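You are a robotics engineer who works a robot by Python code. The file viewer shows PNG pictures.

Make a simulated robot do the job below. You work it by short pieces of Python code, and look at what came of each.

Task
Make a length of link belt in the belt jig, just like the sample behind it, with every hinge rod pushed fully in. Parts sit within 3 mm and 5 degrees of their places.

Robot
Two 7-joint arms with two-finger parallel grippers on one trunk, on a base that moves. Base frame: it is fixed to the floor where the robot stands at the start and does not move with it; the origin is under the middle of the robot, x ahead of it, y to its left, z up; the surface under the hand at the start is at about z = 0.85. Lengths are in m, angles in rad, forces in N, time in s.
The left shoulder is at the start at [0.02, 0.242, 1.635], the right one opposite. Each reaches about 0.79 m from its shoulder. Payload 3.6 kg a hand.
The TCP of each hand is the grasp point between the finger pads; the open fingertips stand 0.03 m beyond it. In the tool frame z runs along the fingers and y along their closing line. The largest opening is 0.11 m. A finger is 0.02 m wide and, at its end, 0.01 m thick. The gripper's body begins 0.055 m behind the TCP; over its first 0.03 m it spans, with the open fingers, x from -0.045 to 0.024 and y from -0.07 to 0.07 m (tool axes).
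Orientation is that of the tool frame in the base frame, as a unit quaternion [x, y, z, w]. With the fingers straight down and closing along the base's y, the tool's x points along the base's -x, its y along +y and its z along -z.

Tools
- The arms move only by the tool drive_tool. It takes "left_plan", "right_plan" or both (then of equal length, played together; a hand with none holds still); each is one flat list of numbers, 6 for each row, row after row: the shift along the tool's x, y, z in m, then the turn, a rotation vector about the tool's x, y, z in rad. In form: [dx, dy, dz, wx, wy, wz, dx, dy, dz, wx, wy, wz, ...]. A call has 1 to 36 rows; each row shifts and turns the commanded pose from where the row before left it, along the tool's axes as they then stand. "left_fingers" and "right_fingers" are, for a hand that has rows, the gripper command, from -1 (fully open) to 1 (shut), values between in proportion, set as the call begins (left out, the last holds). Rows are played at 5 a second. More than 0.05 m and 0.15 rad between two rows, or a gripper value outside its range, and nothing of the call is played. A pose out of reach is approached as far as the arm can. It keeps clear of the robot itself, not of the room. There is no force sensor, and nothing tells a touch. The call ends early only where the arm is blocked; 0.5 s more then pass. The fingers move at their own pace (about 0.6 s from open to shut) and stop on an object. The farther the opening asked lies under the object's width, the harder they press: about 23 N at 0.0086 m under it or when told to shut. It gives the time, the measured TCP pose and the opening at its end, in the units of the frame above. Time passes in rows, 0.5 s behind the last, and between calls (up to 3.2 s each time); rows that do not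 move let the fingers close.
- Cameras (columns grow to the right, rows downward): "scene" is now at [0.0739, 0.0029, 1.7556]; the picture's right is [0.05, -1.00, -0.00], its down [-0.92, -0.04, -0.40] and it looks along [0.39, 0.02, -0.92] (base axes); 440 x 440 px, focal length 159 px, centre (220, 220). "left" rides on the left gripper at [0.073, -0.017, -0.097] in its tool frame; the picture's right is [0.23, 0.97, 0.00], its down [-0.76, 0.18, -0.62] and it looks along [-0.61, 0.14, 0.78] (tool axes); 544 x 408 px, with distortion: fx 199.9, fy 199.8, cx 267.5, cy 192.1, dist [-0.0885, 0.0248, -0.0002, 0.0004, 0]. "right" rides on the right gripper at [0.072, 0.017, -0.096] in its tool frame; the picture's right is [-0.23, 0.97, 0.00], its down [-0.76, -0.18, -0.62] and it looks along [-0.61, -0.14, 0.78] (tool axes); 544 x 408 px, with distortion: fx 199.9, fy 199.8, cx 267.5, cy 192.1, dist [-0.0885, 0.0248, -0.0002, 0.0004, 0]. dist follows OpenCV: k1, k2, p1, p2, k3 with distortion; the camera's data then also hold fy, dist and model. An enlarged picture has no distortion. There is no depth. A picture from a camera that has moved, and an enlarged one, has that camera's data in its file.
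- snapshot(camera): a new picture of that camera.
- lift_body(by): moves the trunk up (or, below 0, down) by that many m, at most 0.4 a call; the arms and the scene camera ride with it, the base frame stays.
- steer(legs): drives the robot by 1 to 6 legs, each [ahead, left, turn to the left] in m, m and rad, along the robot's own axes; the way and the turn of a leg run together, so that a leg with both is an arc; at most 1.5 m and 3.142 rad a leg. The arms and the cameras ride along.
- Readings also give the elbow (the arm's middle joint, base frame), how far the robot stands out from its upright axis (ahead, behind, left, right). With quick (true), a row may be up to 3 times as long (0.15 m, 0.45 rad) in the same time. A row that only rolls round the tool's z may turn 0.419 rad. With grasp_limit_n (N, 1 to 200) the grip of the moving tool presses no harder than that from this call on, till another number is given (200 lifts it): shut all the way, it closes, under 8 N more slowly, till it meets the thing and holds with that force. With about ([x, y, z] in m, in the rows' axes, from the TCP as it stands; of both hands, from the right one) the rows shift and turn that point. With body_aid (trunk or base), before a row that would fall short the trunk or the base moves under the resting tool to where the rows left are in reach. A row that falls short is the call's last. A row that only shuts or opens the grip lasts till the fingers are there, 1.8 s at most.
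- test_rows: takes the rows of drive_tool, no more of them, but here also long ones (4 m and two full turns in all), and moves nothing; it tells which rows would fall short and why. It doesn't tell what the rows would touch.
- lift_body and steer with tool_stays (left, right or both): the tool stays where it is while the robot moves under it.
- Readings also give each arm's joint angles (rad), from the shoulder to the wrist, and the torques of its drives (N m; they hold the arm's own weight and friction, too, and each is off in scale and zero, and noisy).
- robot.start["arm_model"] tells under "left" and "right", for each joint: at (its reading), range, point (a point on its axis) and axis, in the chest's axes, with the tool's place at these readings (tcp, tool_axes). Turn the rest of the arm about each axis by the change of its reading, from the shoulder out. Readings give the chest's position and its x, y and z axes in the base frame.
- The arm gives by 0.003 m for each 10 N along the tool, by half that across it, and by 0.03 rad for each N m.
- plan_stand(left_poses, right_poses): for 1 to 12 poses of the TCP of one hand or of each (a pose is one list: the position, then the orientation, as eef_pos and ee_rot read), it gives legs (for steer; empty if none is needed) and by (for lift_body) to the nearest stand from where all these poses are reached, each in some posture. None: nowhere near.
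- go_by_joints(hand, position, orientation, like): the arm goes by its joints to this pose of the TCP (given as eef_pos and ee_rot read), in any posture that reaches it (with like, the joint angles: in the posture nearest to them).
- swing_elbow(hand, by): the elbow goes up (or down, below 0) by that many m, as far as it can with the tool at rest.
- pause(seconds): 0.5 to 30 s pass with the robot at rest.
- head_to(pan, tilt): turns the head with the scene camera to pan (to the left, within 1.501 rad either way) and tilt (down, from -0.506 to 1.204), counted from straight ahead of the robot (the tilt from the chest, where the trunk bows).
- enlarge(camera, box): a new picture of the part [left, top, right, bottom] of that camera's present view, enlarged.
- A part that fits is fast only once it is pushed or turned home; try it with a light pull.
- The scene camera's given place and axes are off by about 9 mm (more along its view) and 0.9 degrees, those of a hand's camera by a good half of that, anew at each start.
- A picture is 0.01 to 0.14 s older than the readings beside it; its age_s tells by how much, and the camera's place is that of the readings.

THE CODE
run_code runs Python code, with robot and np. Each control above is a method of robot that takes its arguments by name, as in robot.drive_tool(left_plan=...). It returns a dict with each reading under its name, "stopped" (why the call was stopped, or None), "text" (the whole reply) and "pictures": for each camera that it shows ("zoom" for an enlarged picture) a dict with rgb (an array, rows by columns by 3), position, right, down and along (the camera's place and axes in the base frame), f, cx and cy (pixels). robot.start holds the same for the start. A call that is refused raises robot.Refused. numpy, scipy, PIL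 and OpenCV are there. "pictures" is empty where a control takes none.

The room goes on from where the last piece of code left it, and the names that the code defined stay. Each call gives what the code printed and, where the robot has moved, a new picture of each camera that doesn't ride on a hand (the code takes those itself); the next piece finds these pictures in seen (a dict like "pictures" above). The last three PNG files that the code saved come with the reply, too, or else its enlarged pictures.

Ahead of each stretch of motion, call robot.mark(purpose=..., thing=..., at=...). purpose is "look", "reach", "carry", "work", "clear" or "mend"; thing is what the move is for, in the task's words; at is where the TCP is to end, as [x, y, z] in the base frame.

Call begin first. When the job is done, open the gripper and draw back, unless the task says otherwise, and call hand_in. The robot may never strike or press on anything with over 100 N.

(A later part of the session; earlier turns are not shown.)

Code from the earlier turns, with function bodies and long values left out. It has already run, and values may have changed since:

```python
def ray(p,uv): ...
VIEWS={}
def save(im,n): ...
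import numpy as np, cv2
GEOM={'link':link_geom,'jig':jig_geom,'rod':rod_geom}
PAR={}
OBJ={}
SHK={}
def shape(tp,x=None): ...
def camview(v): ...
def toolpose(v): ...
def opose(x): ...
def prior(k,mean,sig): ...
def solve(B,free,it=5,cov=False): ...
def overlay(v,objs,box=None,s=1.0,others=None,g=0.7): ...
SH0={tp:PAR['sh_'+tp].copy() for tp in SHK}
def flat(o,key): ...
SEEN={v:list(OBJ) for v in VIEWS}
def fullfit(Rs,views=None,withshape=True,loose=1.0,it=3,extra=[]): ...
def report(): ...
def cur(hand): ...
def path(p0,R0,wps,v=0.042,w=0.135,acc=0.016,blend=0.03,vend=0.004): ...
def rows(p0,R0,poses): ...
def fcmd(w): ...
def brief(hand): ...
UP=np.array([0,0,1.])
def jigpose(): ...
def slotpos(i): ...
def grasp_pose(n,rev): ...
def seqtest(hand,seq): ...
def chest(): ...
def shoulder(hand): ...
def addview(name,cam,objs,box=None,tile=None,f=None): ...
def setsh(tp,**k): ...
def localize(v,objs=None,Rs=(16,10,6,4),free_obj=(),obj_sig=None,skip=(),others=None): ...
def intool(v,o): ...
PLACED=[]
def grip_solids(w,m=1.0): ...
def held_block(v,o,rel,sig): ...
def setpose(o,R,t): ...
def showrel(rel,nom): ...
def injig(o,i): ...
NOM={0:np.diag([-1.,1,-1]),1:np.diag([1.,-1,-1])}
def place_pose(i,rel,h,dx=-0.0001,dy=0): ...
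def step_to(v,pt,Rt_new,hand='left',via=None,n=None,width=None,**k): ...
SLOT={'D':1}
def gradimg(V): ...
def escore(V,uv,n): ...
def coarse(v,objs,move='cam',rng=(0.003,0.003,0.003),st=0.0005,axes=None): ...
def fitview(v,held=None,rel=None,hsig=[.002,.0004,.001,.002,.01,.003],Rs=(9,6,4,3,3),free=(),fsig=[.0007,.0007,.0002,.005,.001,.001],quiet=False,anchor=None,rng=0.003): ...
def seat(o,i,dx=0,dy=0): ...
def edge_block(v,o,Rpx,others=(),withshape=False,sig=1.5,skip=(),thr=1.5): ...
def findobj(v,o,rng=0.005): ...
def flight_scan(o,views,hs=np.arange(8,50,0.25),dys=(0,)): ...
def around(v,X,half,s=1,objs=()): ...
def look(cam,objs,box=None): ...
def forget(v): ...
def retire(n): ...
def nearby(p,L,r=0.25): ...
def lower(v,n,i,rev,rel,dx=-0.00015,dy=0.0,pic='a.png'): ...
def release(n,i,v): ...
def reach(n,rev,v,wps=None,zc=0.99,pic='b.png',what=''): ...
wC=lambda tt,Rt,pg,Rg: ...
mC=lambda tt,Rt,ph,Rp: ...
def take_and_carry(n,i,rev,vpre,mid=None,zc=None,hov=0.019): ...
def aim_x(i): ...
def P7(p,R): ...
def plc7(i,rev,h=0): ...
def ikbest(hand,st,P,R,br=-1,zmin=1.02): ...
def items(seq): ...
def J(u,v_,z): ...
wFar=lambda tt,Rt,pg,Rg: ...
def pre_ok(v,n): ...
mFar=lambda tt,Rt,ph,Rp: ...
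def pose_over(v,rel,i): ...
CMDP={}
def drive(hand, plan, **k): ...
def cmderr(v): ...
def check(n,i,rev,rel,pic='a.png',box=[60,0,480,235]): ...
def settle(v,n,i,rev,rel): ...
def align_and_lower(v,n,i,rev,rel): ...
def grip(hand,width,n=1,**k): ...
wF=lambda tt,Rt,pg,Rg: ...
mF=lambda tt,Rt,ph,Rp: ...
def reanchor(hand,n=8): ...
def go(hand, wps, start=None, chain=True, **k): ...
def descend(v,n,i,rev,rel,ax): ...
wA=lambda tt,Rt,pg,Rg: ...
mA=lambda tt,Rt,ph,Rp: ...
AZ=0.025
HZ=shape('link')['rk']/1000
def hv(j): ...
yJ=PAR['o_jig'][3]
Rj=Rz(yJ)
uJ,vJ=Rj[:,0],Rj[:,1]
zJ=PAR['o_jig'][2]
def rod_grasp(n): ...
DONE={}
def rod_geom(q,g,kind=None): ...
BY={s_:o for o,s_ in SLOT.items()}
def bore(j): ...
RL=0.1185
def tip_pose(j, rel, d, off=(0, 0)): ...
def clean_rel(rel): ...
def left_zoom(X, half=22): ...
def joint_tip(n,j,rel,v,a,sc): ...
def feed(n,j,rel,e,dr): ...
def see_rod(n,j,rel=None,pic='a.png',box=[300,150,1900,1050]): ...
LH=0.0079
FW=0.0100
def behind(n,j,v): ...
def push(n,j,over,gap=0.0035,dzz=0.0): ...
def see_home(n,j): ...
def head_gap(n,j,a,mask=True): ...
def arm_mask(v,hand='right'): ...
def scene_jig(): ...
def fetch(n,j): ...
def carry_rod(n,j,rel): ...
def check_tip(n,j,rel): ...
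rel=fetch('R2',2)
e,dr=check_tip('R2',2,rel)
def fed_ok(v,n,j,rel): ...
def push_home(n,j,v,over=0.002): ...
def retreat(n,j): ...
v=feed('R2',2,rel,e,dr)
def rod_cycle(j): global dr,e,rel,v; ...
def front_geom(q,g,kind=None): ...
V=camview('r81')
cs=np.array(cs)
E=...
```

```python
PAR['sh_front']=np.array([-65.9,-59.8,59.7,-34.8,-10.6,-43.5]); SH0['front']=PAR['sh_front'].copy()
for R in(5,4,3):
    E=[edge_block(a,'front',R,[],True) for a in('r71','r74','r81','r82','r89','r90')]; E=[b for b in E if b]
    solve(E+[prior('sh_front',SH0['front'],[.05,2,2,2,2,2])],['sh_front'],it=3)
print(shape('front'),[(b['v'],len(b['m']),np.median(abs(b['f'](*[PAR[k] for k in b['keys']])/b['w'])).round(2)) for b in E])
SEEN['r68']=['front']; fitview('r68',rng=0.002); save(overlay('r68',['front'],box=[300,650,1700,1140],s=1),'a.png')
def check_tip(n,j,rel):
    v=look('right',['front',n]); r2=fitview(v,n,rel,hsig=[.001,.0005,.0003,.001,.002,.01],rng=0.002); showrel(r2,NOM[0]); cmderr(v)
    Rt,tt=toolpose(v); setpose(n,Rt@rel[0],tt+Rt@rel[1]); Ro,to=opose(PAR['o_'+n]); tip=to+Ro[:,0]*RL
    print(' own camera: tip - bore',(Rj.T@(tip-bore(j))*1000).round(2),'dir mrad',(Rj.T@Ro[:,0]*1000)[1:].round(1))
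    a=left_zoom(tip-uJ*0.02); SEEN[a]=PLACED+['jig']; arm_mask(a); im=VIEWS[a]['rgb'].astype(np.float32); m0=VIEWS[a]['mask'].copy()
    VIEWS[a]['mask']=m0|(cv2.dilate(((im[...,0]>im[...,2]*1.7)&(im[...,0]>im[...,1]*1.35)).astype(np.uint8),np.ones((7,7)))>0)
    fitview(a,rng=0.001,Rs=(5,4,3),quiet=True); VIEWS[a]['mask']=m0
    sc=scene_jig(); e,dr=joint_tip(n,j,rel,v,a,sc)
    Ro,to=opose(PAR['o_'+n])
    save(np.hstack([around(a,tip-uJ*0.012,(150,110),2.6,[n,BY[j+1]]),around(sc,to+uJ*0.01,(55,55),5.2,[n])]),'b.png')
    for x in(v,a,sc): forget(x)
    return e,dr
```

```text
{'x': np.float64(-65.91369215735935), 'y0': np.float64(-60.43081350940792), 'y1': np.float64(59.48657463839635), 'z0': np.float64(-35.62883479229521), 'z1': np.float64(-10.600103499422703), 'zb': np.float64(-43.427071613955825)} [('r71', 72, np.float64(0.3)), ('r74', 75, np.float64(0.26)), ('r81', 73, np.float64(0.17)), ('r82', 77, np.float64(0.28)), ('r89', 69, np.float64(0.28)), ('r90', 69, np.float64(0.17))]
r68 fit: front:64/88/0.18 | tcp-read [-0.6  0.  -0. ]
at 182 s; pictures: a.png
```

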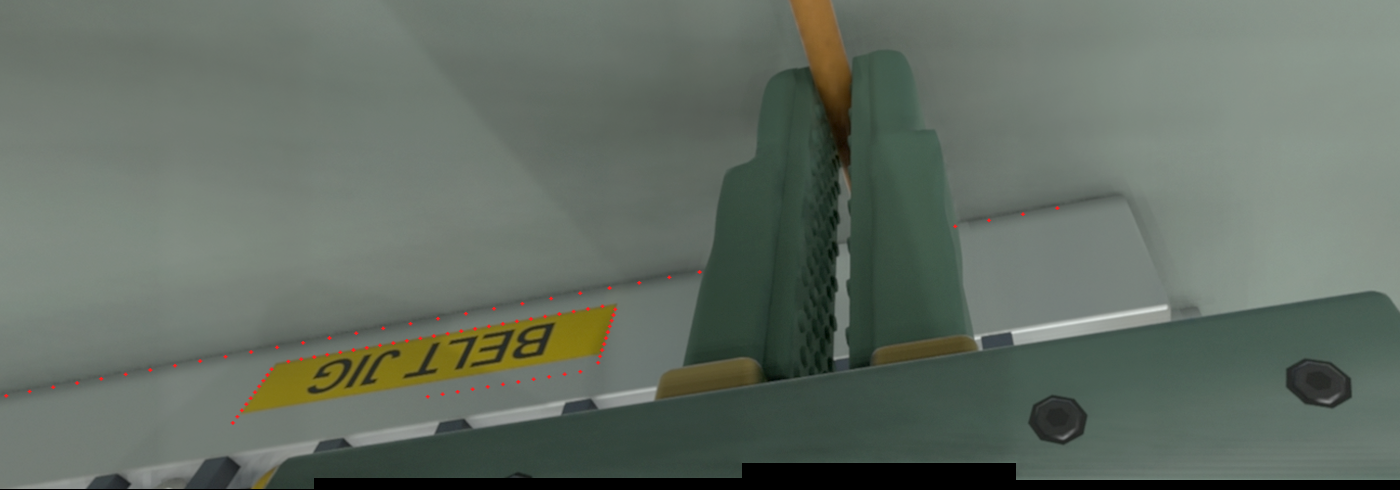

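```python
setsh('front',z1=-16.13)
BIAS=np.array([0.0004,0.0006,0.0])
rod_cycle(4)
```

```text
16 rows; off mm [ 0.4 -0.9 -1.6] mrad [ 0.2  2.  -1.9]
t 186.1 right tcp [0.3104, -0.2862, 0.8977] w 0.0178 q [-0.087, 0.997, 0.023, 1.669, 1.552, -1.801, 0.635] elbow [0.0289, -0.2303, 1.1264] chest [0.0922, 0.2689, 1.3016]
r92 fit: R4:84/85/0.63 R5:63/66/0.37 R6:99/99/0.27 R7:99/105/0.24 R8:98/105/0.28 R9:100/106/0.17 | tcp-read [-0.4 -0.2  1.7]
  seen-commanded [ 0.21 -1.07  0.1   2.01  2.26 -2.08]
 rod in tool [40.15  0.63 25.2 ]
t 186.7 right tcp [0.3087, -0.287, 0.8983] w 0.0057 q [-0.091, 0.997, 0.024, 1.669, 1.552, -1.799, 0.635] elbow [0.0262, -0.2322, 1.1285] chest [0.0923, 0.2689, 1.3016]
r93 fit: R5:72/74/0.29 R6:100/101/0.26 R7:91/93/0.18 R8:61/64/0.21 R9:26/26/0.09 R4:57/57/0.43 | tcp-read [0.8 0.6 0.4]
 in hand mm [39.59 -0.34 25.11] mrad [-0.  -2.2 -2.2]
  seen-commanded [-0.31 -1.16 -0.57  0.29  2.49 -1.95]
16 rows; off mm [-0.6 -0.1 -1. ] mrad [-0.   1.9 -3.4]
t 190.0 right tcp [0.3949, 0.1238, 0.9253] w 0.0056 q [0.586, 0.375, -0.979, 1.951, 1.602, -2.424, 2.047] elbow [0.2154, -0.0926, 1.0455] chest [0.0925, 0.2692, 1.3014]
r94 fit: front:66/68/0.24 R4:57/57/0.28 | tcp-read [0.1 0.1 1.2]
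 in hand mm [39.5  -0.31 25.11] mrad [-0.  -2.3 -0.1]
  seen-commanded [-0.5  -0.07  0.14  0.    1.2  -3.97]
 own camera: tip - bore [-4.13  0.32  0.05] dir mrad [-4.  -1.2]
 joint: r94/front:64/0.30 r94/R4:57/0.30 l95/R4:44/0.14
 TIP - bore mm [-4.25  0.01  0.61] direction mrad [-4.4 -0.8]
t 192.3 right tcp [0.4566, 0.112, 0.9256] w 0.0056 q [0.675, 0.302, -0.911, 1.716, 1.545, -2.339, 1.833] elbow [0.2452, -0.0772, 1.0622] chest [0.0924, 0.2691, 1.3014]
r97 fit: D:62/65/0.33 W3:48/48/0.26 C:53/53/0.47 B:32/32/0.30 F:49/50/0.43 Y:55/56/0.34 W1:52/57/0.22 jig:224/257/0.43 R4:57/57/0.45 R1:34/40/1.27 R2:37/39/0.75 R3:36/39/1.42 | tcp-read [1.  0.8 0.2]
 in hand mm [39.53 -0.27 25.01] mrad [ 0.  -5.8  0.5]
  seen-commanded [-0.65  0.2   0.15  1.82  1.11 -4.81]
 under-head - bore mm [-58.96   0.5   -0.38] | links 3:[0.4 0.1 0.4] 4:[0.6 0.1 0.1] 5:[ 0.  -0.5  0.1] 6:[-0.1 -0.1  0. ]
t 192.8 right tcp [0.4571, 0.1118, 0.9253] w 0.0176 q [0.667, 0.293, -0.897, 1.712, 1.539, -2.351, 1.819] elbow [0.2436, -0.0738, 1.0594] chest [0.0923, 0.2692, 1.3015]
4 rows; off mm [-1.8 -0.4 -1.3] mrad [-0.1  0.4  5.6]
t 194.0 right tcp [0.3964, 0.1227, 0.9244] w 0.0176 q [0.583, 0.375, -0.974, 1.943, 1.588, -2.414, 2.019] elbow [0.2116, -0.094, 1.0485] chest [0.0926, 0.2679, 1.3011]
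t 194.6 right tcp [0.3968, 0.1225, 0.924] w 0.0 q [0.583, 0.374, -0.972, 1.939, 1.588, -2.412, 2.018] elbow [0.2116, -0.094, 1.0485] chest [0.0925, 0.268, 1.3011]
t 196.7 right tcp [0.4592, 0.1131, 0.9249] w 0.0 q [0.668, 0.286, -0.892, 1.698, 1.539, -2.351, 1.81] elbow [0.2439, -0.0727, 1.0588] chest [0.0918, 0.2677, 1.3013]
 torques [16.12, -1.07, 4.54, 4.85, -0.87, -0.07, -0.08] side [ 0.  -0.3 -0. ]
  seen-commanded [-2.85  0.48 -0.64  1.39  5.    4.07]
 finger face - link face mm -8.27 (rod 1: -8.3)
 gap under the head (mm) -0.4 [-0.4 -0.4 -0.5 -0.6 -0.6 -0.6 -0.6 -0.3 -0.2 -0.1 -0.1  0.   0. ]
at 197 s; pictures: scene, b.png, a.png, c.png
```

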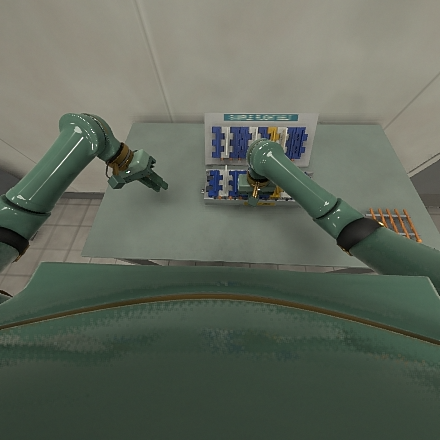

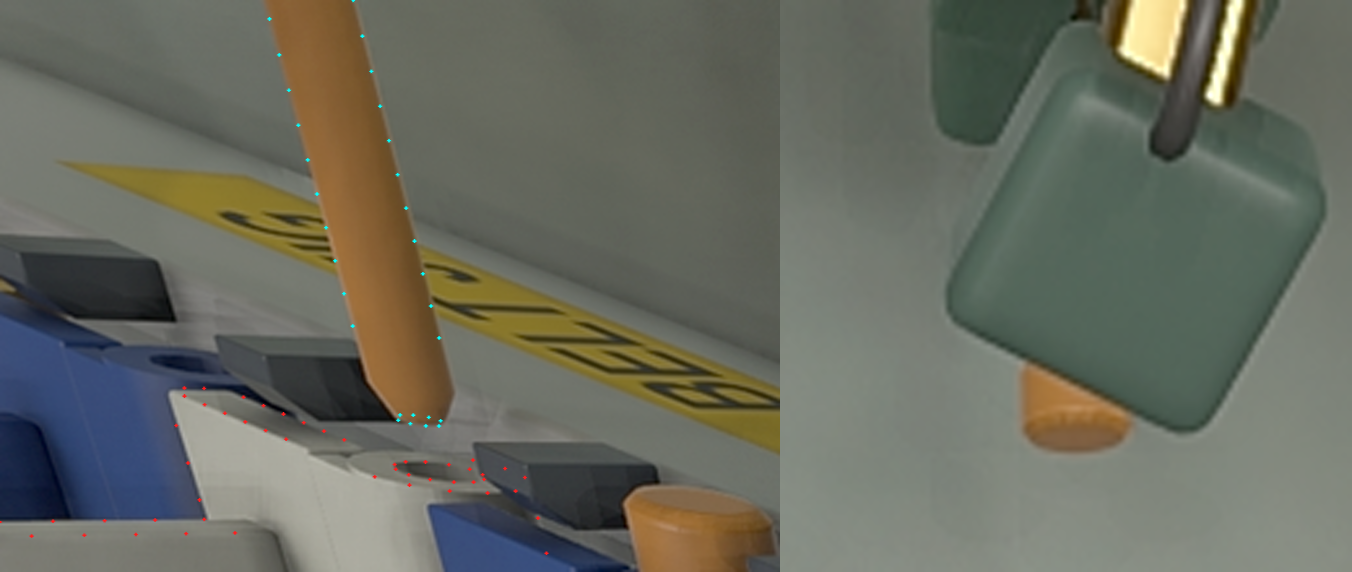

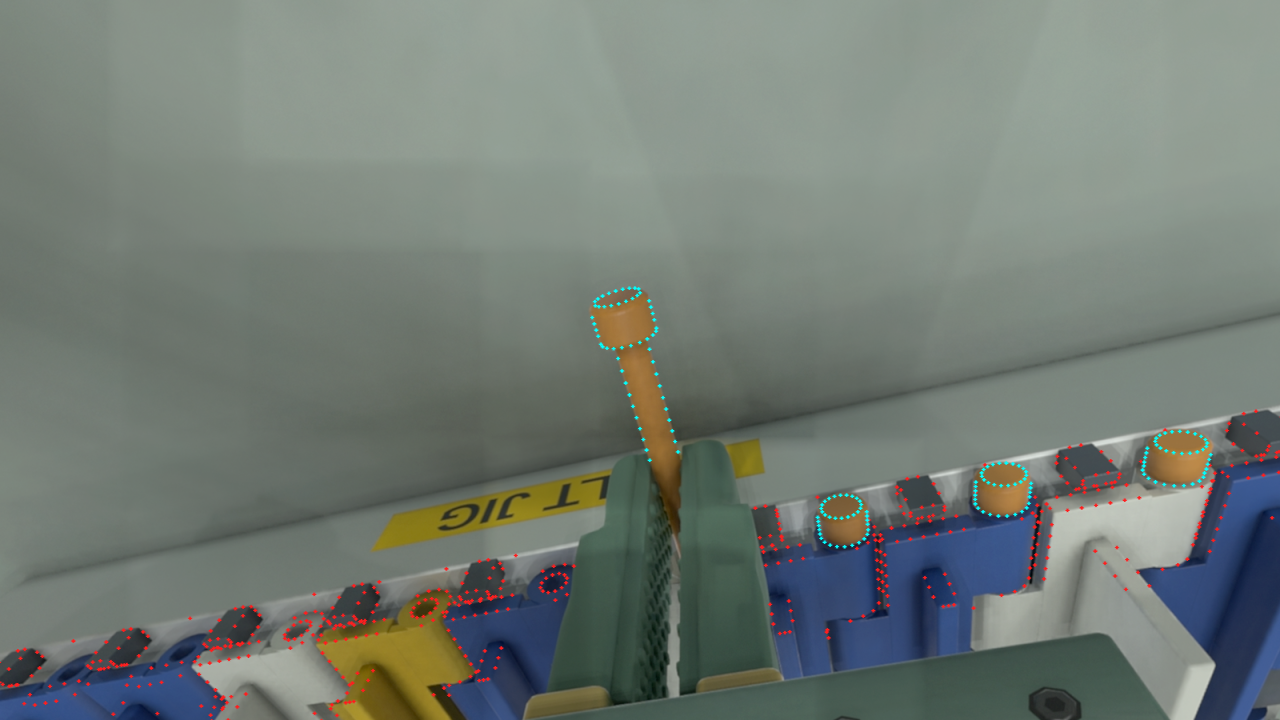

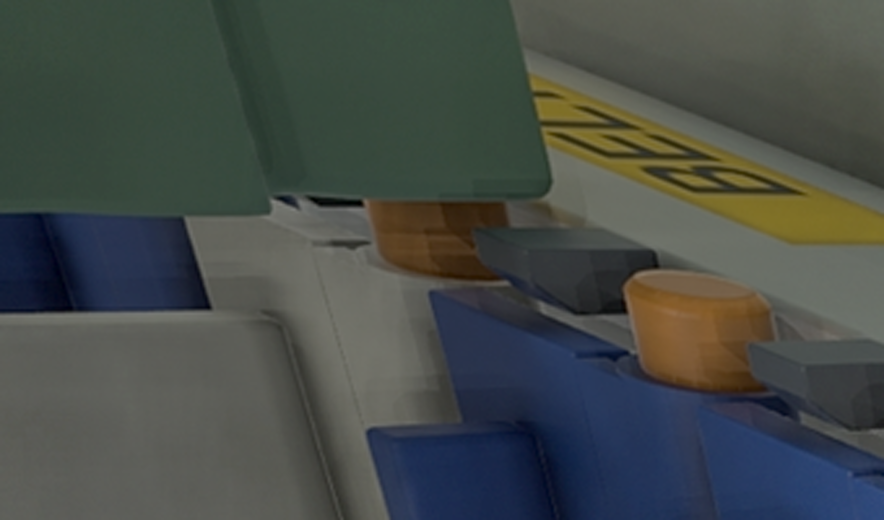

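```python
rod_cycle(5)
```

```text
16 rows; off mm [-1.3  0.3 -0.1] mrad [ 2.  -0.2  2.7]
t 200.9 right tcp [0.3033, -0.3157, 0.8992] w 0.0181 q [-0.089, 1.077, -0.007, 1.581, 1.593, -1.698, 0.531] elbow [0.0276, -0.2423, 1.1444] chest [0.0929, 0.2667, 1.2981]
r100 fit: R5:90/90/0.73 R6:66/66/0.35 R7:94/97/0.21 R8:99/105/0.27 R9:99/105/0.15 | tcp-read [ 0.8 -0.   0.4]
  seen-commanded [-0.54  0.17  0.27  2.77  2.43  0.47]
 rod in tool [39.4  -0.52 25.36]
t 201.4 right tcp [0.3036, -0.3158, 0.8988] w 0.0058 q [-0.086, 1.077, -0.01, 1.578, 1.593, -1.698, 0.529] elbow [0.0276, -0.2423, 1.1444] chest [0.0929, 0.2667, 1.2982]
r101 fit: R6:75/75/0.26 R7:96/100/0.25 R8:90/93/0.19 R9:58/61/0.12 R5:57/57/0.63 | tcp-read [0.8 0.  0.2]
 in hand mm [39.49 -0.24 25.26] mrad [-0.  -2.3 -2.6]
  seen-commanded [-0.26  0.15 -0.25  2.62  2.5   0.71]
16 rows; off mm [ 0.1  0.9 -0.7] mrad [-0.4 -2.3  2.5]
t 204.8 right tcp [0.3887, 0.0875, 0.9258] w 0.0058 q [0.538, 0.469, -0.908, 2.005, 1.597, -2.396, 1.96] elbow [0.194, -0.1208, 1.053] chest [0.0924, 0.2678, 1.3001]
r102 fit: front:57/61/0.33 R5:57/57/0.40 | tcp-read [ 0.4 -0.3 -0.2]
 in hand mm [39.42 -0.25 25.29] mrad [-0.  -2.5 -0.3]
  seen-commanded [ 0.34  0.59 -0.87  1.75 -0.85  0.17]
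 own camera: tip - bore [-3.24  1.26 -0.81] dir mrad [0.2 0.9]
 joint: r102/front:58/0.36 r102/R5:57/0.41 l103/R5:44/0.21
 TIP - bore mm [-3.49  0.94 -0.32] direction mrad [0.1 1.1]
t 207.0 right tcp [0.4506, 0.076, 0.9268] w 0.0058 q [0.63, 0.382, -0.841, 1.775, 1.567, -2.354, 1.78] elbow [0.2247, -0.0971, 1.0563] chest [0.0926, 0.2682, 1.3007]
r105 fit: W3:52/64/0.27 C:50/50/0.71 B:54/54/0.32 W2:32/32/0.33 Y:48/50/0.34 W1:53/57/0.26 E:52/57/0.27 jig:231/263/0.50 R5:57/57/0.52 R2:39/40/0.74 R3:32/39/1.22 R4:36/39/0.86 | tcp-read [-0.1  0.2  0.2]
 in hand mm [39.44 -0.24 25.22] mrad [-0.  -7.  -2.2]
  seen-commanded [-0.27  1.46  0.14  2.8  -0.86  0.03]
 under-head - bore mm [-59.31   0.96   0.55] | links 4:[0.5 0.  0.1] 5:[0.4 0.3 0.3] 6:[-0.1 -0.1 -0. ] 7:[ 0.2  0.  -0.1]
t 207.5 right tcp [0.4511, 0.076, 0.9265] w 0.0176 q [0.63, 0.38, -0.841, 1.772, 1.566, -2.353, 1.777] elbow [0.2296, -0.0973, 1.0581] chest [0.0926, 0.2682, 1.3007]
4 rows; off mm [-1.6 -0.3 -1.5] mrad [ 1.5 -3.2  2.6]
t 208.7 right tcp [0.3889, 0.0851, 0.9254] w 0.0176 q [0.529, 0.464, -0.892, 2.004, 1.6, -2.41, 1.957] elbow [0.1938, -0.1166, 1.0485] chest [0.0924, 0.2682, 1.3009]
t 209.3 right tcp [0.3894, 0.085, 0.9249] w 0.0 q [0.529, 0.463, -0.89, 2.002, 1.6, -2.409, 1.955] elbow [0.1938, -0.1166, 1.0485] chest [0.0925, 0.2682, 1.3009]
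t 211.5 right tcp [0.452, 0.074, 0.9241] w 0.0 q [0.621, 0.37, -0.82, 1.756, 1.557, -2.36, 1.758] elbow [0.2276, -0.0957, 1.0585] chest [0.0911, 0.2676, 1.2996]
 torques [15.67, -0.17, 4.42, 4.43, -0.85, 0.1, -0.08] side [ 0.  -1.1 -1.2]
  seen-commanded [-2.49  0.73 -0.61  2.59  2.41  0.65]
 finger face - link face mm -8.26 (rod 1: -8.3)
 gap under the head (mm) -0.3 [-0.2 -0.2 -0.3 -0.3 -0.2 -0.2 -0.2 -0.2 -0.3 -0.3 -0.3 -0.3 -0.4]
at 212 s; pictures: scene, b.png, a.png, c.png
```

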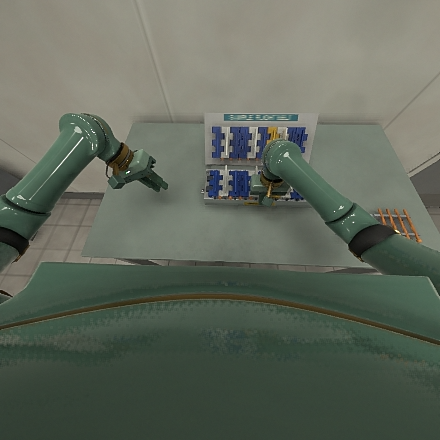

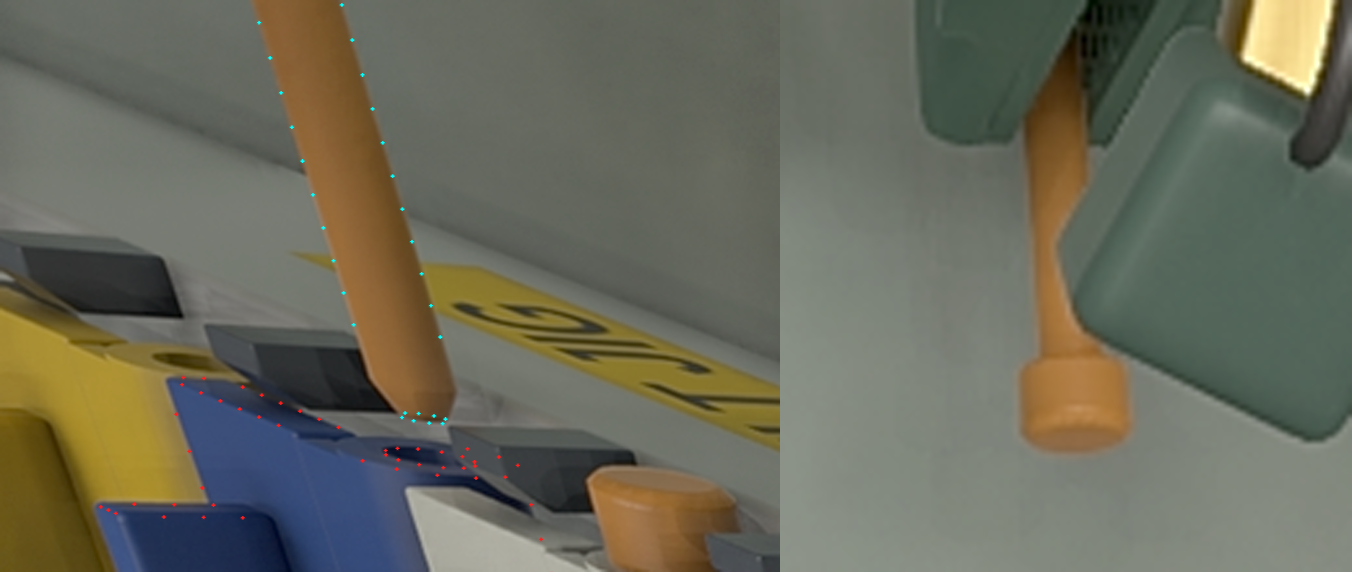

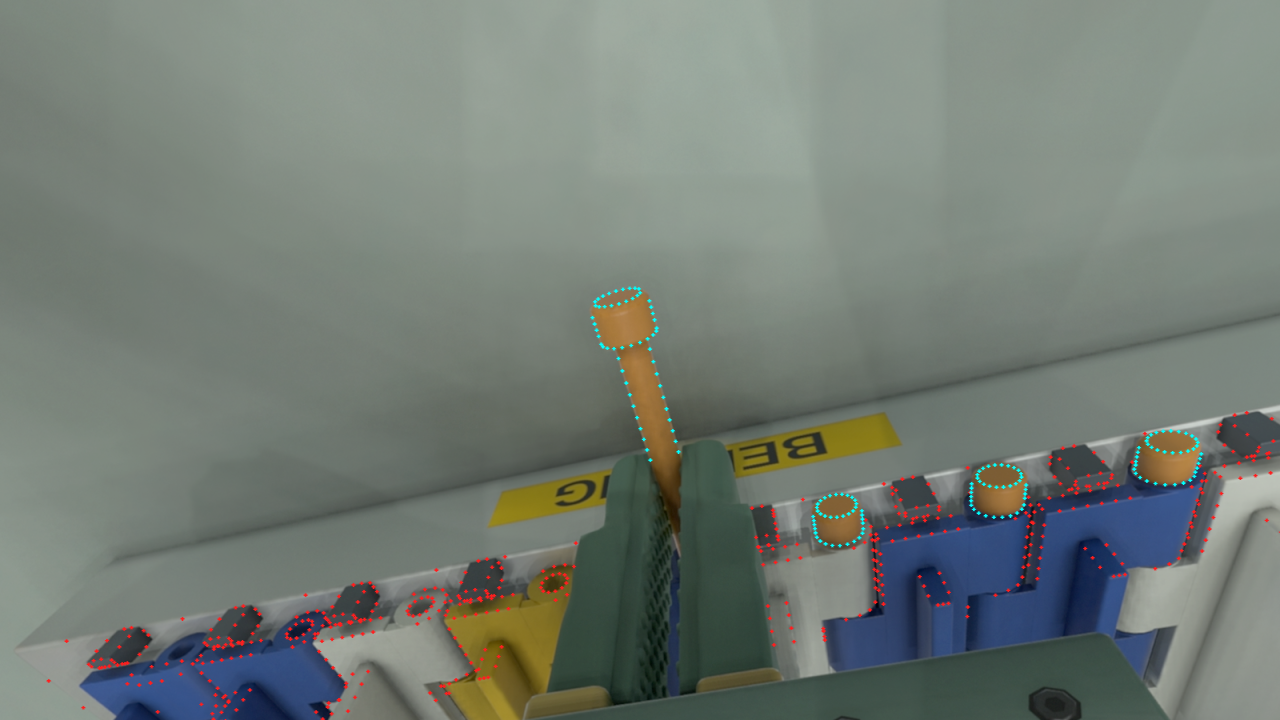

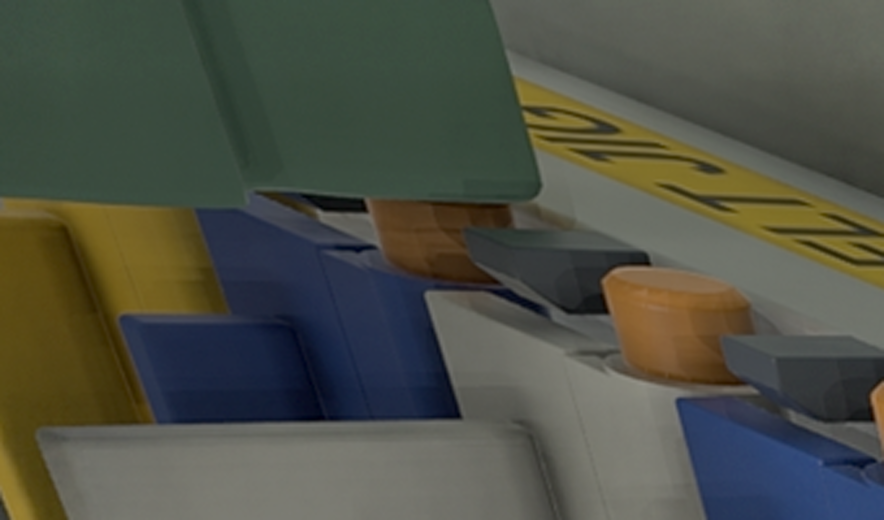

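```python
BIAS=np.array([0.0002,0.0001,0.0])
rod_cycle(6); print('-----'); rod_cycle(7)
```

```text
16 rows; off mm [-0.6  1.1 -1. ] mrad [ 2.2  1.8 -1.3]
t 215.7 right tcp [0.2988, -0.3444, 0.8983] w 0.0181 q [-0.049, 1.037, 0.042, 1.466, 1.583, -1.735, 0.421] elbow [0.0333, -0.2395, 1.143] chest [0.0926, 0.2681, 1.3004]
r108 fit: R6:92/92/0.92 R7:66/66/0.40 R8:95/99/0.28 R9:103/105/0.25 | tcp-read [ 1.1 -0.3  0.4]
  seen-commanded [ 0.36  0.91 -0.57  1.64  2.51  1.18]
 rod in tool [40.3  -1.2  24.53]
t 216.4 right tcp [0.2983, -0.3444, 0.8985] w 0.0055 q [-0.052, 1.037, 0.044, 1.468, 1.583, -1.735, 0.421] elbow [0.0333, -0.2395, 1.143] chest [0.0925, 0.2682, 1.3005]
r109 fit: R7:74/74/0.31 R8:95/100/0.38 R9:92/93/0.27 R6:57/57/0.53 | tcp-read [ 1.  -0.4  0.5]
 in hand mm [40.37 -0.18 24.46] mrad [ 0.  -2.5  1.7]
  seen-commanded [-0.14  0.72 -0.28  3.24  2.25  0.69]
16 rows; off mm [-0.3  0.9 -1.4] mrad [-0.6 -4.5 -3.4]
t 219.9 right tcp [0.3828, 0.0496, 0.9243] w 0.0055 q [0.469, 0.548, -0.812, 2.044, 1.592, -2.375, 1.862] elbow [0.1713, -0.1377, 1.0516] chest [0.0931, 0.2677, 1.3006]
r110 fit: front:76/76/0.27 R6:57/57/0.39 | tcp-read [ 0.1  0.6 -0.2]
 in hand mm [40.32 -0.25 24.49] mrad [ 0.  -2.7  0.4]
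  seen-commanded [-0.46  1.43 -1.61  1.95 -1.83 -1.93]
 own camera: tip - bore [-4.21  1.33 -1.47] dir mrad [-1.9  1.8]
 joint: r110/front:76/0.33 r110/R6:57/0.44 l111/R6:39/0.14
 TIP - bore mm [-4.56  0.87 -0.82] direction mrad [-2.5  2.5]
t 222.1 right tcp [0.4456, 0.0378, 0.9263] w 0.0055 q [0.585, 0.454, -0.761, 1.805, 1.573, -2.347, 1.698] elbow [0.2075, -0.1184, 1.0587] chest [0.0934, 0.2677, 1.3005]
r113 fit: C:53/67/0.63 B:51/51/0.55 W2:52/54/0.30 F:33/35/0.77 W1:47/53/0.30 E:57/60/0.43 A:57/58/0.30 jig:209/236/0.48 R6:57/57/0.59 R3:36/40/1.49 R4:37/39/0.90 R5:39/39/1.35 | tcp-read [0.7 0.2 0.1]
 in hand mm [40.33 -0.25 24.33] mrad [-0.  -7.6 -1.9]
  seen-commanded [ 0.04  1.53 -0.28  0.97 -1.52 -3.5 ]
 under-head - bore mm [-58.12   0.37   0.82] | links 5:[0.3 0.2 0.4] 6:[0.5 0.2 0.3] 7:[ 0.2 -0.  -0.2] 8:[-0.4 -0.3  0.2]
t 222.7 right tcp [0.4462, 0.0369, 0.9264] w 0.0176 q [0.583, 0.456, -0.761, 1.806, 1.571, -2.346, 1.698] elbow [0.2086, -0.121, 1.0587] chest [0.0932, 0.2677, 1.3005]
4 rows; off mm [-0.1  1.3 -1. ] mrad [-0.9 -6.2 -5.2]
t 224.0 right tcp [0.3851, 0.0486, 0.9256] w 0.0176 q [0.468, 0.539, -0.794, 2.037, 1.599, -2.393, 1.859] elbow [0.1696, -0.1344, 1.0522] chest [0.0931, 0.2678, 1.3009]
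t 224.5 right tcp [0.3846, 0.0488, 0.9251] w 0.0 q [0.466, 0.539, -0.796, 2.037, 1.597, -2.391, 1.859] elbow [0.1713, -0.1356, 1.0528] chest [0.0932, 0.2677, 1.3009]
t 226.6 right tcp [0.4459, 0.036, 0.9257] w 0.0 q [0.574, 0.445, -0.745, 1.799, 1.569, -2.36, 1.691] elbow [0.2085, -0.115, 1.0576] chest [0.0922, 0.2695, 1.2999]
 torques [14.92, 1.14, 4.25, 4.77, -0.51, -0.04, -0.03] side [-0.  -0.9 -0.5]
  seen-commanded [-2.28  1.14 -0.5   0.9   0.13 -2.57]
 finger face - link face mm -8.33 (rod 1: -8.3)
 gap under the head (mm) -1.05 [-0.7 -0.8 -0.8 -0.9 -1.  -1.1 -1.2 -1.2 -1.4 -1.6 -0.1 -0.1 -2.9]
-----
16 rows; off mm [-0.8  0.6 -2.5] mrad [ 0.   0.  -3.7]
t 230.8 right tcp [0.2936, -0.3734, 0.8968] w 0.0179 q [0.0, 0.998, 0.099, 1.349, 1.559, -1.773, 0.312] elbow [0.0414, -0.2356, 1.1324] chest [0.0942, 0.2677, 1.3016]
r116 fit: R7:89/89/1.13 R8:65/65/0.28 R9:98/99/0.36 | tcp-read [ 0.8 -0.4  0.9]
  seen-commanded [ 0.04  0.18 -1.62  1.02  0.15 -1.02]
 rod in tool [40.03 -0.54 23.39]
t 231.4 right tcp [0.2937, -0.3737, 0.8973] w 0.0056 q [0.002, 1.0, 0.098, 1.351, 1.559, -1.775, 0.312] elbow [0.043, -0.2348, 1.1294] chest [0.0941, 0.2676, 1.3016]
r117 fit: R8:75/75/0.33 R9:100/101/0.28 R7:57/57/0.45 | tcp-read [ 0.7 -0.4  1. ]
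 in hand mm [40.05  0.08 23.28] mrad [ 0.  -0.1  1.3]
  seen-commanded [ 0.08 -0.07 -1.    0.67  1.77  0.16]
16 rows; off mm [-0.2  2.1 -1.8] mrad [-0.  -0.1 -1.4]
t 235.0 right tcp [0.3751, 0.0131, 0.9228] w 0.0056 q [0.396, 0.621, -0.7, 2.068, 1.588, -2.346, 1.749] elbow [0.146, -0.157, 1.0529] chest [0.0921, 0.268, 1.3013]
r118 fit: front:100/100/0.22 R7:57/57/0.56 | tcp-read [ 0.5 -0.9  1.4]
 in hand mm [40.   -0.1  23.35] mrad [ 0.  -0.3  0.4]
  seen-commanded [ 0.03  1.2  -0.43  1.96 -0.03 -1.84]
 own camera: tip - bore [-3.77  1.25 -0.43] dir mrad [-1.8  0. ]
 joint: r118/front:99/0.17 r118/R7:57/0.52 l119/R7:36/0.16 s120/R7:30/0.32
 TIP - bore mm [-3.31  1.34 -1.28] direction mrad [-0.8 -1. ]
t 237.4 right tcp [0.4362, 0.0005, 0.9252] w 0.0056 q [0.515, 0.524, -0.667, 1.841, 1.56, -2.33, 1.602] elbow [0.1846, -0.137, 1.0561] chest [0.0924, 0.2667, 1.3018]
r121 fit: B:46/59/0.44 W2:45/46/0.23 F:51/52/0.54 Y:32/32/0.31 E:47/48/0.45 A:64/68/0.38 jig:184/209/0.44 R7:57/57/0.52 R4:38/40/0.80 R5:36/39/1.42 R6:37/39/1.36 | tcp-read [0.4 0.1 0. ]
 in hand mm [40.09 -0.14 23.19] mrad [-0.  -3.1 -2.8]
  seen-commanded [-0.64  1.82 -0.62  2.11 -3.42 -0.13]
 under-head - bore mm [-60.08   0.49   0.54] | links 6:[0.2 0.1 0.3] 7:[0.5 0.1 0.2] 8:[-0.4 -0.4  0.2] 9:[ 0.1 -0.  -0. ]
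t 238.1 right tcp [0.4372, 0.0006, 0.9253] w 0.0177 q [0.518, 0.524, -0.668, 1.841, 1.564, -2.332, 1.604] elbow [0.1846, -0.137, 1.0561] chest [0.0924, 0.2667, 1.3018]
4 rows; off mm [ 0.4  0.7 -0.8] mrad [-0.6 -7.4  0. ]
t 239.3 right tcp [0.3769, 0.0101, 0.925] w 0.0177 q [0.384, 0.62, -0.682, 2.075, 1.581, -2.351, 1.74] elbow [0.1431, -0.1546, 1.056] chest [0.0924, 0.2667, 1.3015]
t 239.9 right tcp [0.3773, 0.01, 0.9255] w 0.0001 q [0.387, 0.62, -0.684, 2.075, 1.587, -2.354, 1.744] elbow [0.1431, -0.1562, 1.0548] chest [0.0925, 0.2667, 1.3015]
t 242.0 right tcp [0.4387, -0.0009, 0.9263] w 0.0001 q [0.525, 0.515, -0.661, 1.824, 1.573, -2.342, 1.599] elbow [0.1891, -0.1319, 1.0581] chest [0.0915, 0.2668, 1.3007]
 torques [14.85, 2.23, 4.27, 4.46, -0.72, 0.14, 0.0] side [ 0.  -0.4  0.6]
  seen-commanded [-2.96  1.44 -0.09  1.4   1.4  -0.68]
 finger face - link face mm -8.24 (rod 1: -8.3)
 gap under the head (mm) -0.85 [-0.9 -0.8 -0.8 -0.8 -0.8 -0.7 -0.7 -0.8 -0.7 -0.9 -0.9 -0.8 -0.8]
at 242 s; pictures: scene, b.png, a.png, c.png
```

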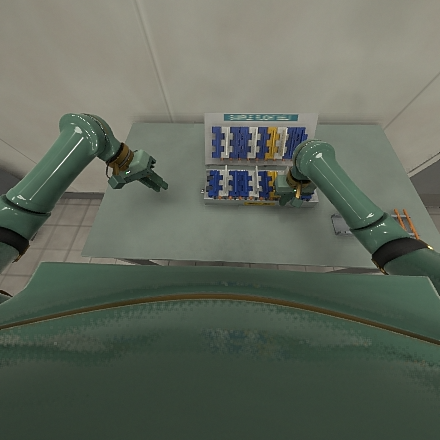

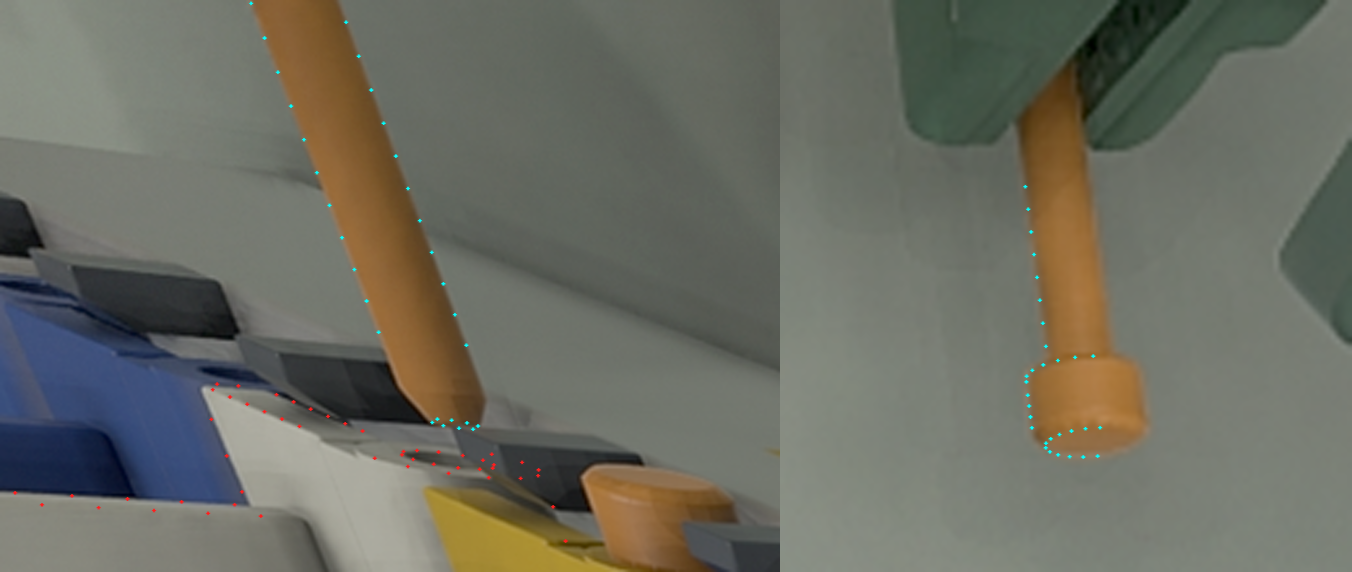

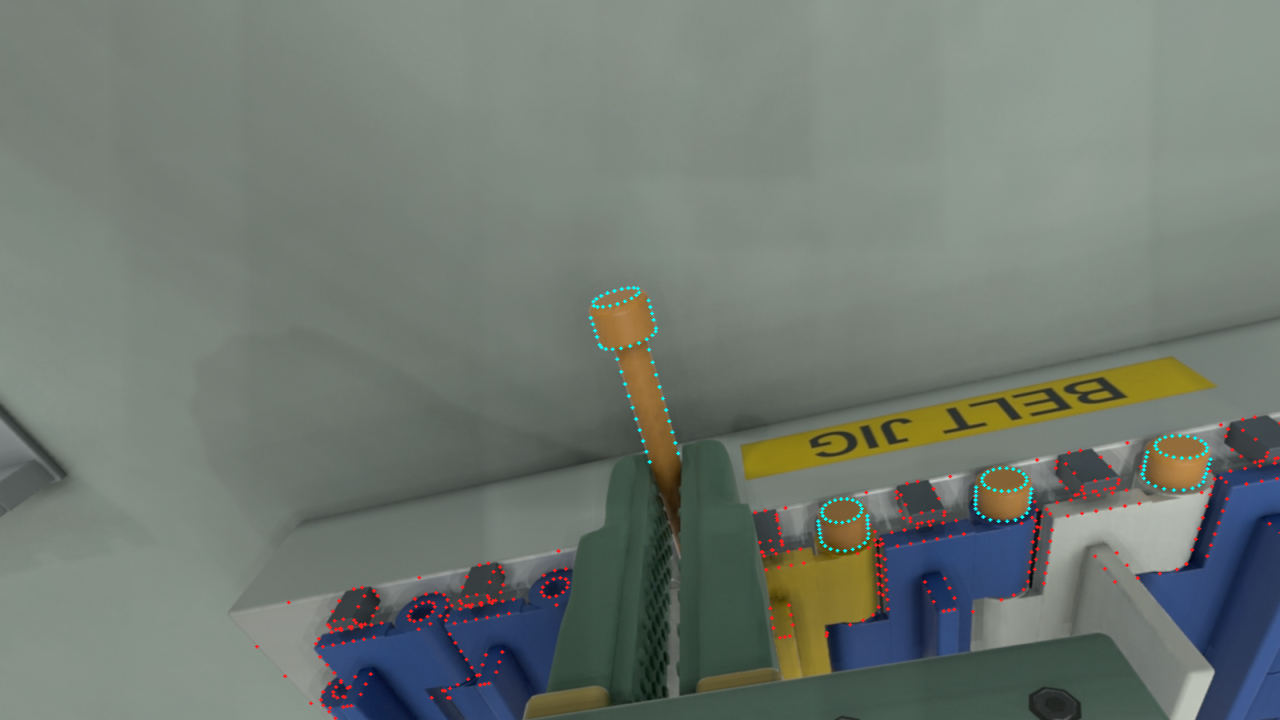

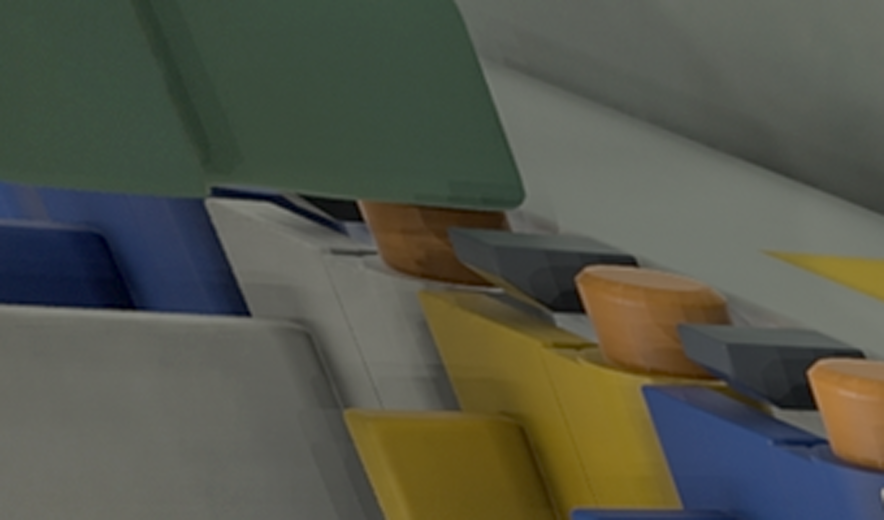

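```python
p,R=CMDP['right']; CMDP['right']=(p+vJ*0.0006-UP*0.0008,R); BIAS=np.array([0.0,-0.0005,0.0])
rod_cycle(8); print('-----'); rod_cycle(9)
```

```text
15 rows; off mm [-1.   1.  -0.1] mrad [-0.3 -4.   0.5]
t 246.0 right tcp [0.2882, -0.4026, 0.8992] w 0.018 q [0.068, 0.983, 0.134, 1.223, 1.534, -1.794, 0.199] elbow [0.0554, -0.2344, 1.1286] chest [0.0938, 0.2672, 1.3013]
r124 fit: R8:92/92/0.83 R9:67/67/0.34 | tcp-read [ 0.6 -0.2  1.4]
  seen-commanded [-0.5   0.72  1.31  2.39 -3.54  0.73]
 rod in tool [39.59 -1.06 26.17]
t 246.6 right tcp [0.2882, -0.4032, 0.9009] w 0.0056 q [0.07, 0.983, 0.133, 1.222, 1.532, -1.794, 0.199] elbow [0.0554, -0.2344, 1.1286] chest [0.0938, 0.2671, 1.3013]
r125 fit: R9:76/77/0.28 R8:57/57/0.54 | tcp-read [0.7 0.1 0.5]
 in hand mm [39.82 -0.02 26.07] mrad [-0.   3.7  2.2]
  seen-commanded [-0.39  0.44  2.14 -0.09 -3.45  0.77]
15 rows; off mm [-0.3  2.4  1.3] mrad [-1.5  1.8  0.6]
t 249.8 right tcp [0.3683, -0.0246, 0.9288] w 0.0056 q [0.325, 0.693, -0.579, 2.093, 1.606, -2.325, 1.646] elbow [0.1266, -0.174, 1.0644] chest [0.0931, 0.2684, 1.2998]
r126 fit: front:98/98/0.19 R8:57/57/0.49 | tcp-read [ 0.3 -1.5  0.4]
 in hand mm [39.8  -0.2  26.13] mrad [-0.   3.5  0.4]
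  seen-commanded [-0.18  0.84  1.61  0.83  0.67  0.  ]
 own camera: tip - bore [-4.19  0.34  1.56] dir mrad [ 0.  -0.7]
 joint: r126/front:98/0.21 r126/R8:57/0.45 l127/R8:31/0.04 s128/R8:53/0.26
 TIP - bore mm [-4.06  0.27  1.36] direction mrad [-0.3 -0.3]
t 251.8 right tcp [0.4299, -0.039, 0.9265] w 0.0056 q [0.468, 0.585, -0.571, 1.852, 1.578, -2.323, 1.51] elbow [0.1678, -0.152, 1.0611] chest [0.093, 0.2684, 1.3002]
r129 fit: W2:50/64/0.30 F:50/51/0.62 Y:57/57/0.43 W1:32/32/0.62 A:66/68/0.46 jig:159/187/0.52 R8:57/57/0.46 R5:38/40/1.13 R6:35/39/1.22 R7:37/39/1.11 | tcp-read [1.1 1.  1.3]
 in hand mm [39.85 -0.1  26.15] mrad [ 0.   1.6 -2.7]
  seen-commanded [-0.16  0.28  1.69  3.31 -1.06 -0.86]
 under-head - bore mm [-59.1   -0.51   0.18] | links 7:[0.4 0.  0.2] 8:[ 0.  -0.4  0.5] 9:[ 0.1 -0.1 -0. ] 10:[ 0.1 -0.5 -0.2]
t 252.4 right tcp [0.4304, -0.0389, 0.9262] w 0.0179 q [0.468, 0.583, -0.571, 1.85, 1.574, -2.32, 1.508] elbow [0.1678, -0.152, 1.0611] chest [0.0929, 0.2684, 1.3002]
4 rows; off mm [0.1 0.4 1.3] mrad [ 2.  -4.3  0.3]
t 253.6 right tcp [0.371, -0.0273, 0.9275] w 0.0179 q [0.321, 0.689, -0.572, 2.084, 1.587, -2.311, 1.623] elbow [0.125, -0.1712, 1.0631] chest [0.0929, 0.2683, 1.2999]
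t 254.2 right tcp [0.3708, -0.0281, 0.9274] w 0.0 q [0.325, 0.689, -0.572, 2.084, 1.592, -2.313, 1.627] elbow [0.1246, -0.1723, 1.0639] chest [0.0929, 0.2685, 1.2999]
t 256.3 right tcp [0.4324, -0.0371, 0.9263] w 0.0 q [0.473, 0.572, -0.572, 1.834, 1.567, -2.318, 1.499] elbow [0.1712, -0.1511, 1.0588] chest [0.0906, 0.2685, 1.3007]
 torques [14.62, 3.77, 4.56, 4.57, -0.65, 0.15, -0.05] side [ 0.   0.5 -2. ]
  seen-commanded [-2.65  1.48  1.68  2.6  -0.22 -0.06]
 finger face - link face mm -8.3 (rod 1: -8.3)
 gap under the head (mm) -0.05 [-0.1 -0.1 -0.1 -0.  -0.  -0.   0.1  0.1  0.2  0.2  0.1 -0.1 -0.2]
-----
15 rows; off mm [0.1 0.4 0.7] mrad [-0.7 -8.  -2. ]
t 260.4 right tcp [0.2838, -0.4338, 0.9] w 0.018 q [0.178, 0.969, 0.141, 1.054, 1.485, -1.792, 0.061] elbow [0.0729, -0.2375, 1.1311] chest [0.0923, 0.2678, 1.3016]
r132 fit: R9:91/91/0.62 | tcp-read [0.4 0.  0.4]
  seen-commanded [ 0.37  0.47  1.16  1.76 -7.13 -0.62]
 rod in tool [40.55 -0.84 25.87]
t 261.1 right tcp [0.2842, -0.434, 0.8999] w 0.0058 q [0.188, 0.967, 0.134, 1.047, 1.484, -1.798, 0.063] elbow [0.0766, -0.2381, 1.1308] chest [0.0922, 0.2678, 1.3016]
r133 fit: R9:57/57/0.39 | tcp-read [-0.   0.1  0.8]
 in hand mm [40.72 -0.03 25.8 ] mrad [-0.   7.1  3.7]
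  seen-commanded [ 0.39  0.39  1.42  1.94 -0.91  0.33]
15 rows; off mm [0.4 1.  0.9] mrad [-3.6 -2.6  0.5]
t 264.2 right tcp [0.3631, -0.064, 0.9283] w 0.0058 q [0.251, 0.756, -0.468, 2.086, 1.587, -2.262, 1.51] elbow [0.1042, -0.1884, 1.0727] chest [0.0931, 0.2679, 1.3007]
r134 fit: front:96/96/0.25 R9:57/57/0.39 | tcp-read [-0.2 -0.1  0.6]
 in hand mm [40.68 -0.18 25.86] mrad [-0.   6.9  0.9]
  seen-commanded [ 0.03  0.98  1.46 -3.31 -1.85  0.15]
 own camera: tip - bore [-3.92  0.55  1.6 ] dir mrad [0.1 1.8]
 joint: r134/front:96/0.27 r134/R9:57/0.47 l135/R9:26/0.14 s136/R9:53/0.33
 TIP - bore mm [-3.97  0.42  1.97] direction mrad [-1.6  4.2]
t 266.4 right tcp [0.4241, -0.0761, 0.9267] w 0.0058 q [0.429, 0.642, -0.492, 1.841, 1.583, -2.29, 1.407] elbow [0.1553, -0.1677, 1.0656] chest [0.0929, 0.2679, 1.3009]
r137 fit: F:51/67/0.58 Y:52/52/0.31 W1:54/54/0.32 E:35/35/0.72 jig:135/165/0.51 R9:57/57/0.97 R6:39/40/1.00 R7:35/39/1.04 R8:34/39/1.45 | tcp-read [0.8 1.3 1.5]
 in hand mm [40.64 -0.26 25.7 ] mrad [ 0.   1.7 -2.7]
  seen-commanded [-0.58  1.67  2.54  0.05 -1.16 -1.82]
 under-head - bore mm [-59.51   0.57   0.97] | links 8:[-0.  -0.5  0.4] 9:[ 0.5 -0.   0.3] 10:[ 0.1 -0.6 -0.2]
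t 267.0 right tcp [0.4246, -0.0761, 0.9264] w 0.0176 q [0.429, 0.641, -0.492, 1.84, 1.58, -2.288, 1.405] elbow [0.1555, -0.1662, 1.0649] chest [0.093, 0.2679, 1.3009]
4 rows; off mm [-0.2  0.9  2.5] mrad [-1.8 -1.7 -0.6]
t 268.3 right tcp [0.364, -0.0649, 0.9282] w 0.0176 q [0.255, 0.752, -0.464, 2.073, 1.588, -2.258, 1.499] elbow [0.105, -0.1854, 1.0726] chest [0.0931, 0.268, 1.3009]
t 268.8 right tcp [0.3642, -0.065, 0.9278] w 0.0003 q [0.255, 0.75, -0.464, 2.072, 1.588, -2.258, 1.497] elbow [0.105, -0.1854, 1.0726] chest [0.0929, 0.2679, 1.3009]
t 270.9 right tcp [0.427, -0.0764, 0.9235] w 0.0003 q [0.431, 0.632, -0.494, 1.819, 1.567, -2.281, 1.386] elbow [0.1554, -0.1649, 1.067] chest [0.0912, 0.2689, 1.2996]
 torques [15.53, 4.82, 5.13, 5.17, -0.82, 0.23, -0.02] side [ 0.  -0.3 -2.4]
  seen-commanded [-2.95  1.39  0.95  0.3   4.82 -1.36]
 finger face - link face mm -8.28 (rod 1: -8.3)
 gap under the head (mm) -0.05 [-0.1 -0.1 -0.1 -0.1 -0.1 -0.1  0.   0.1  0.1  0.1  0.1  0.  -0. ]
at 271 s; pictures: scene, b.png, a.png, c.png
```

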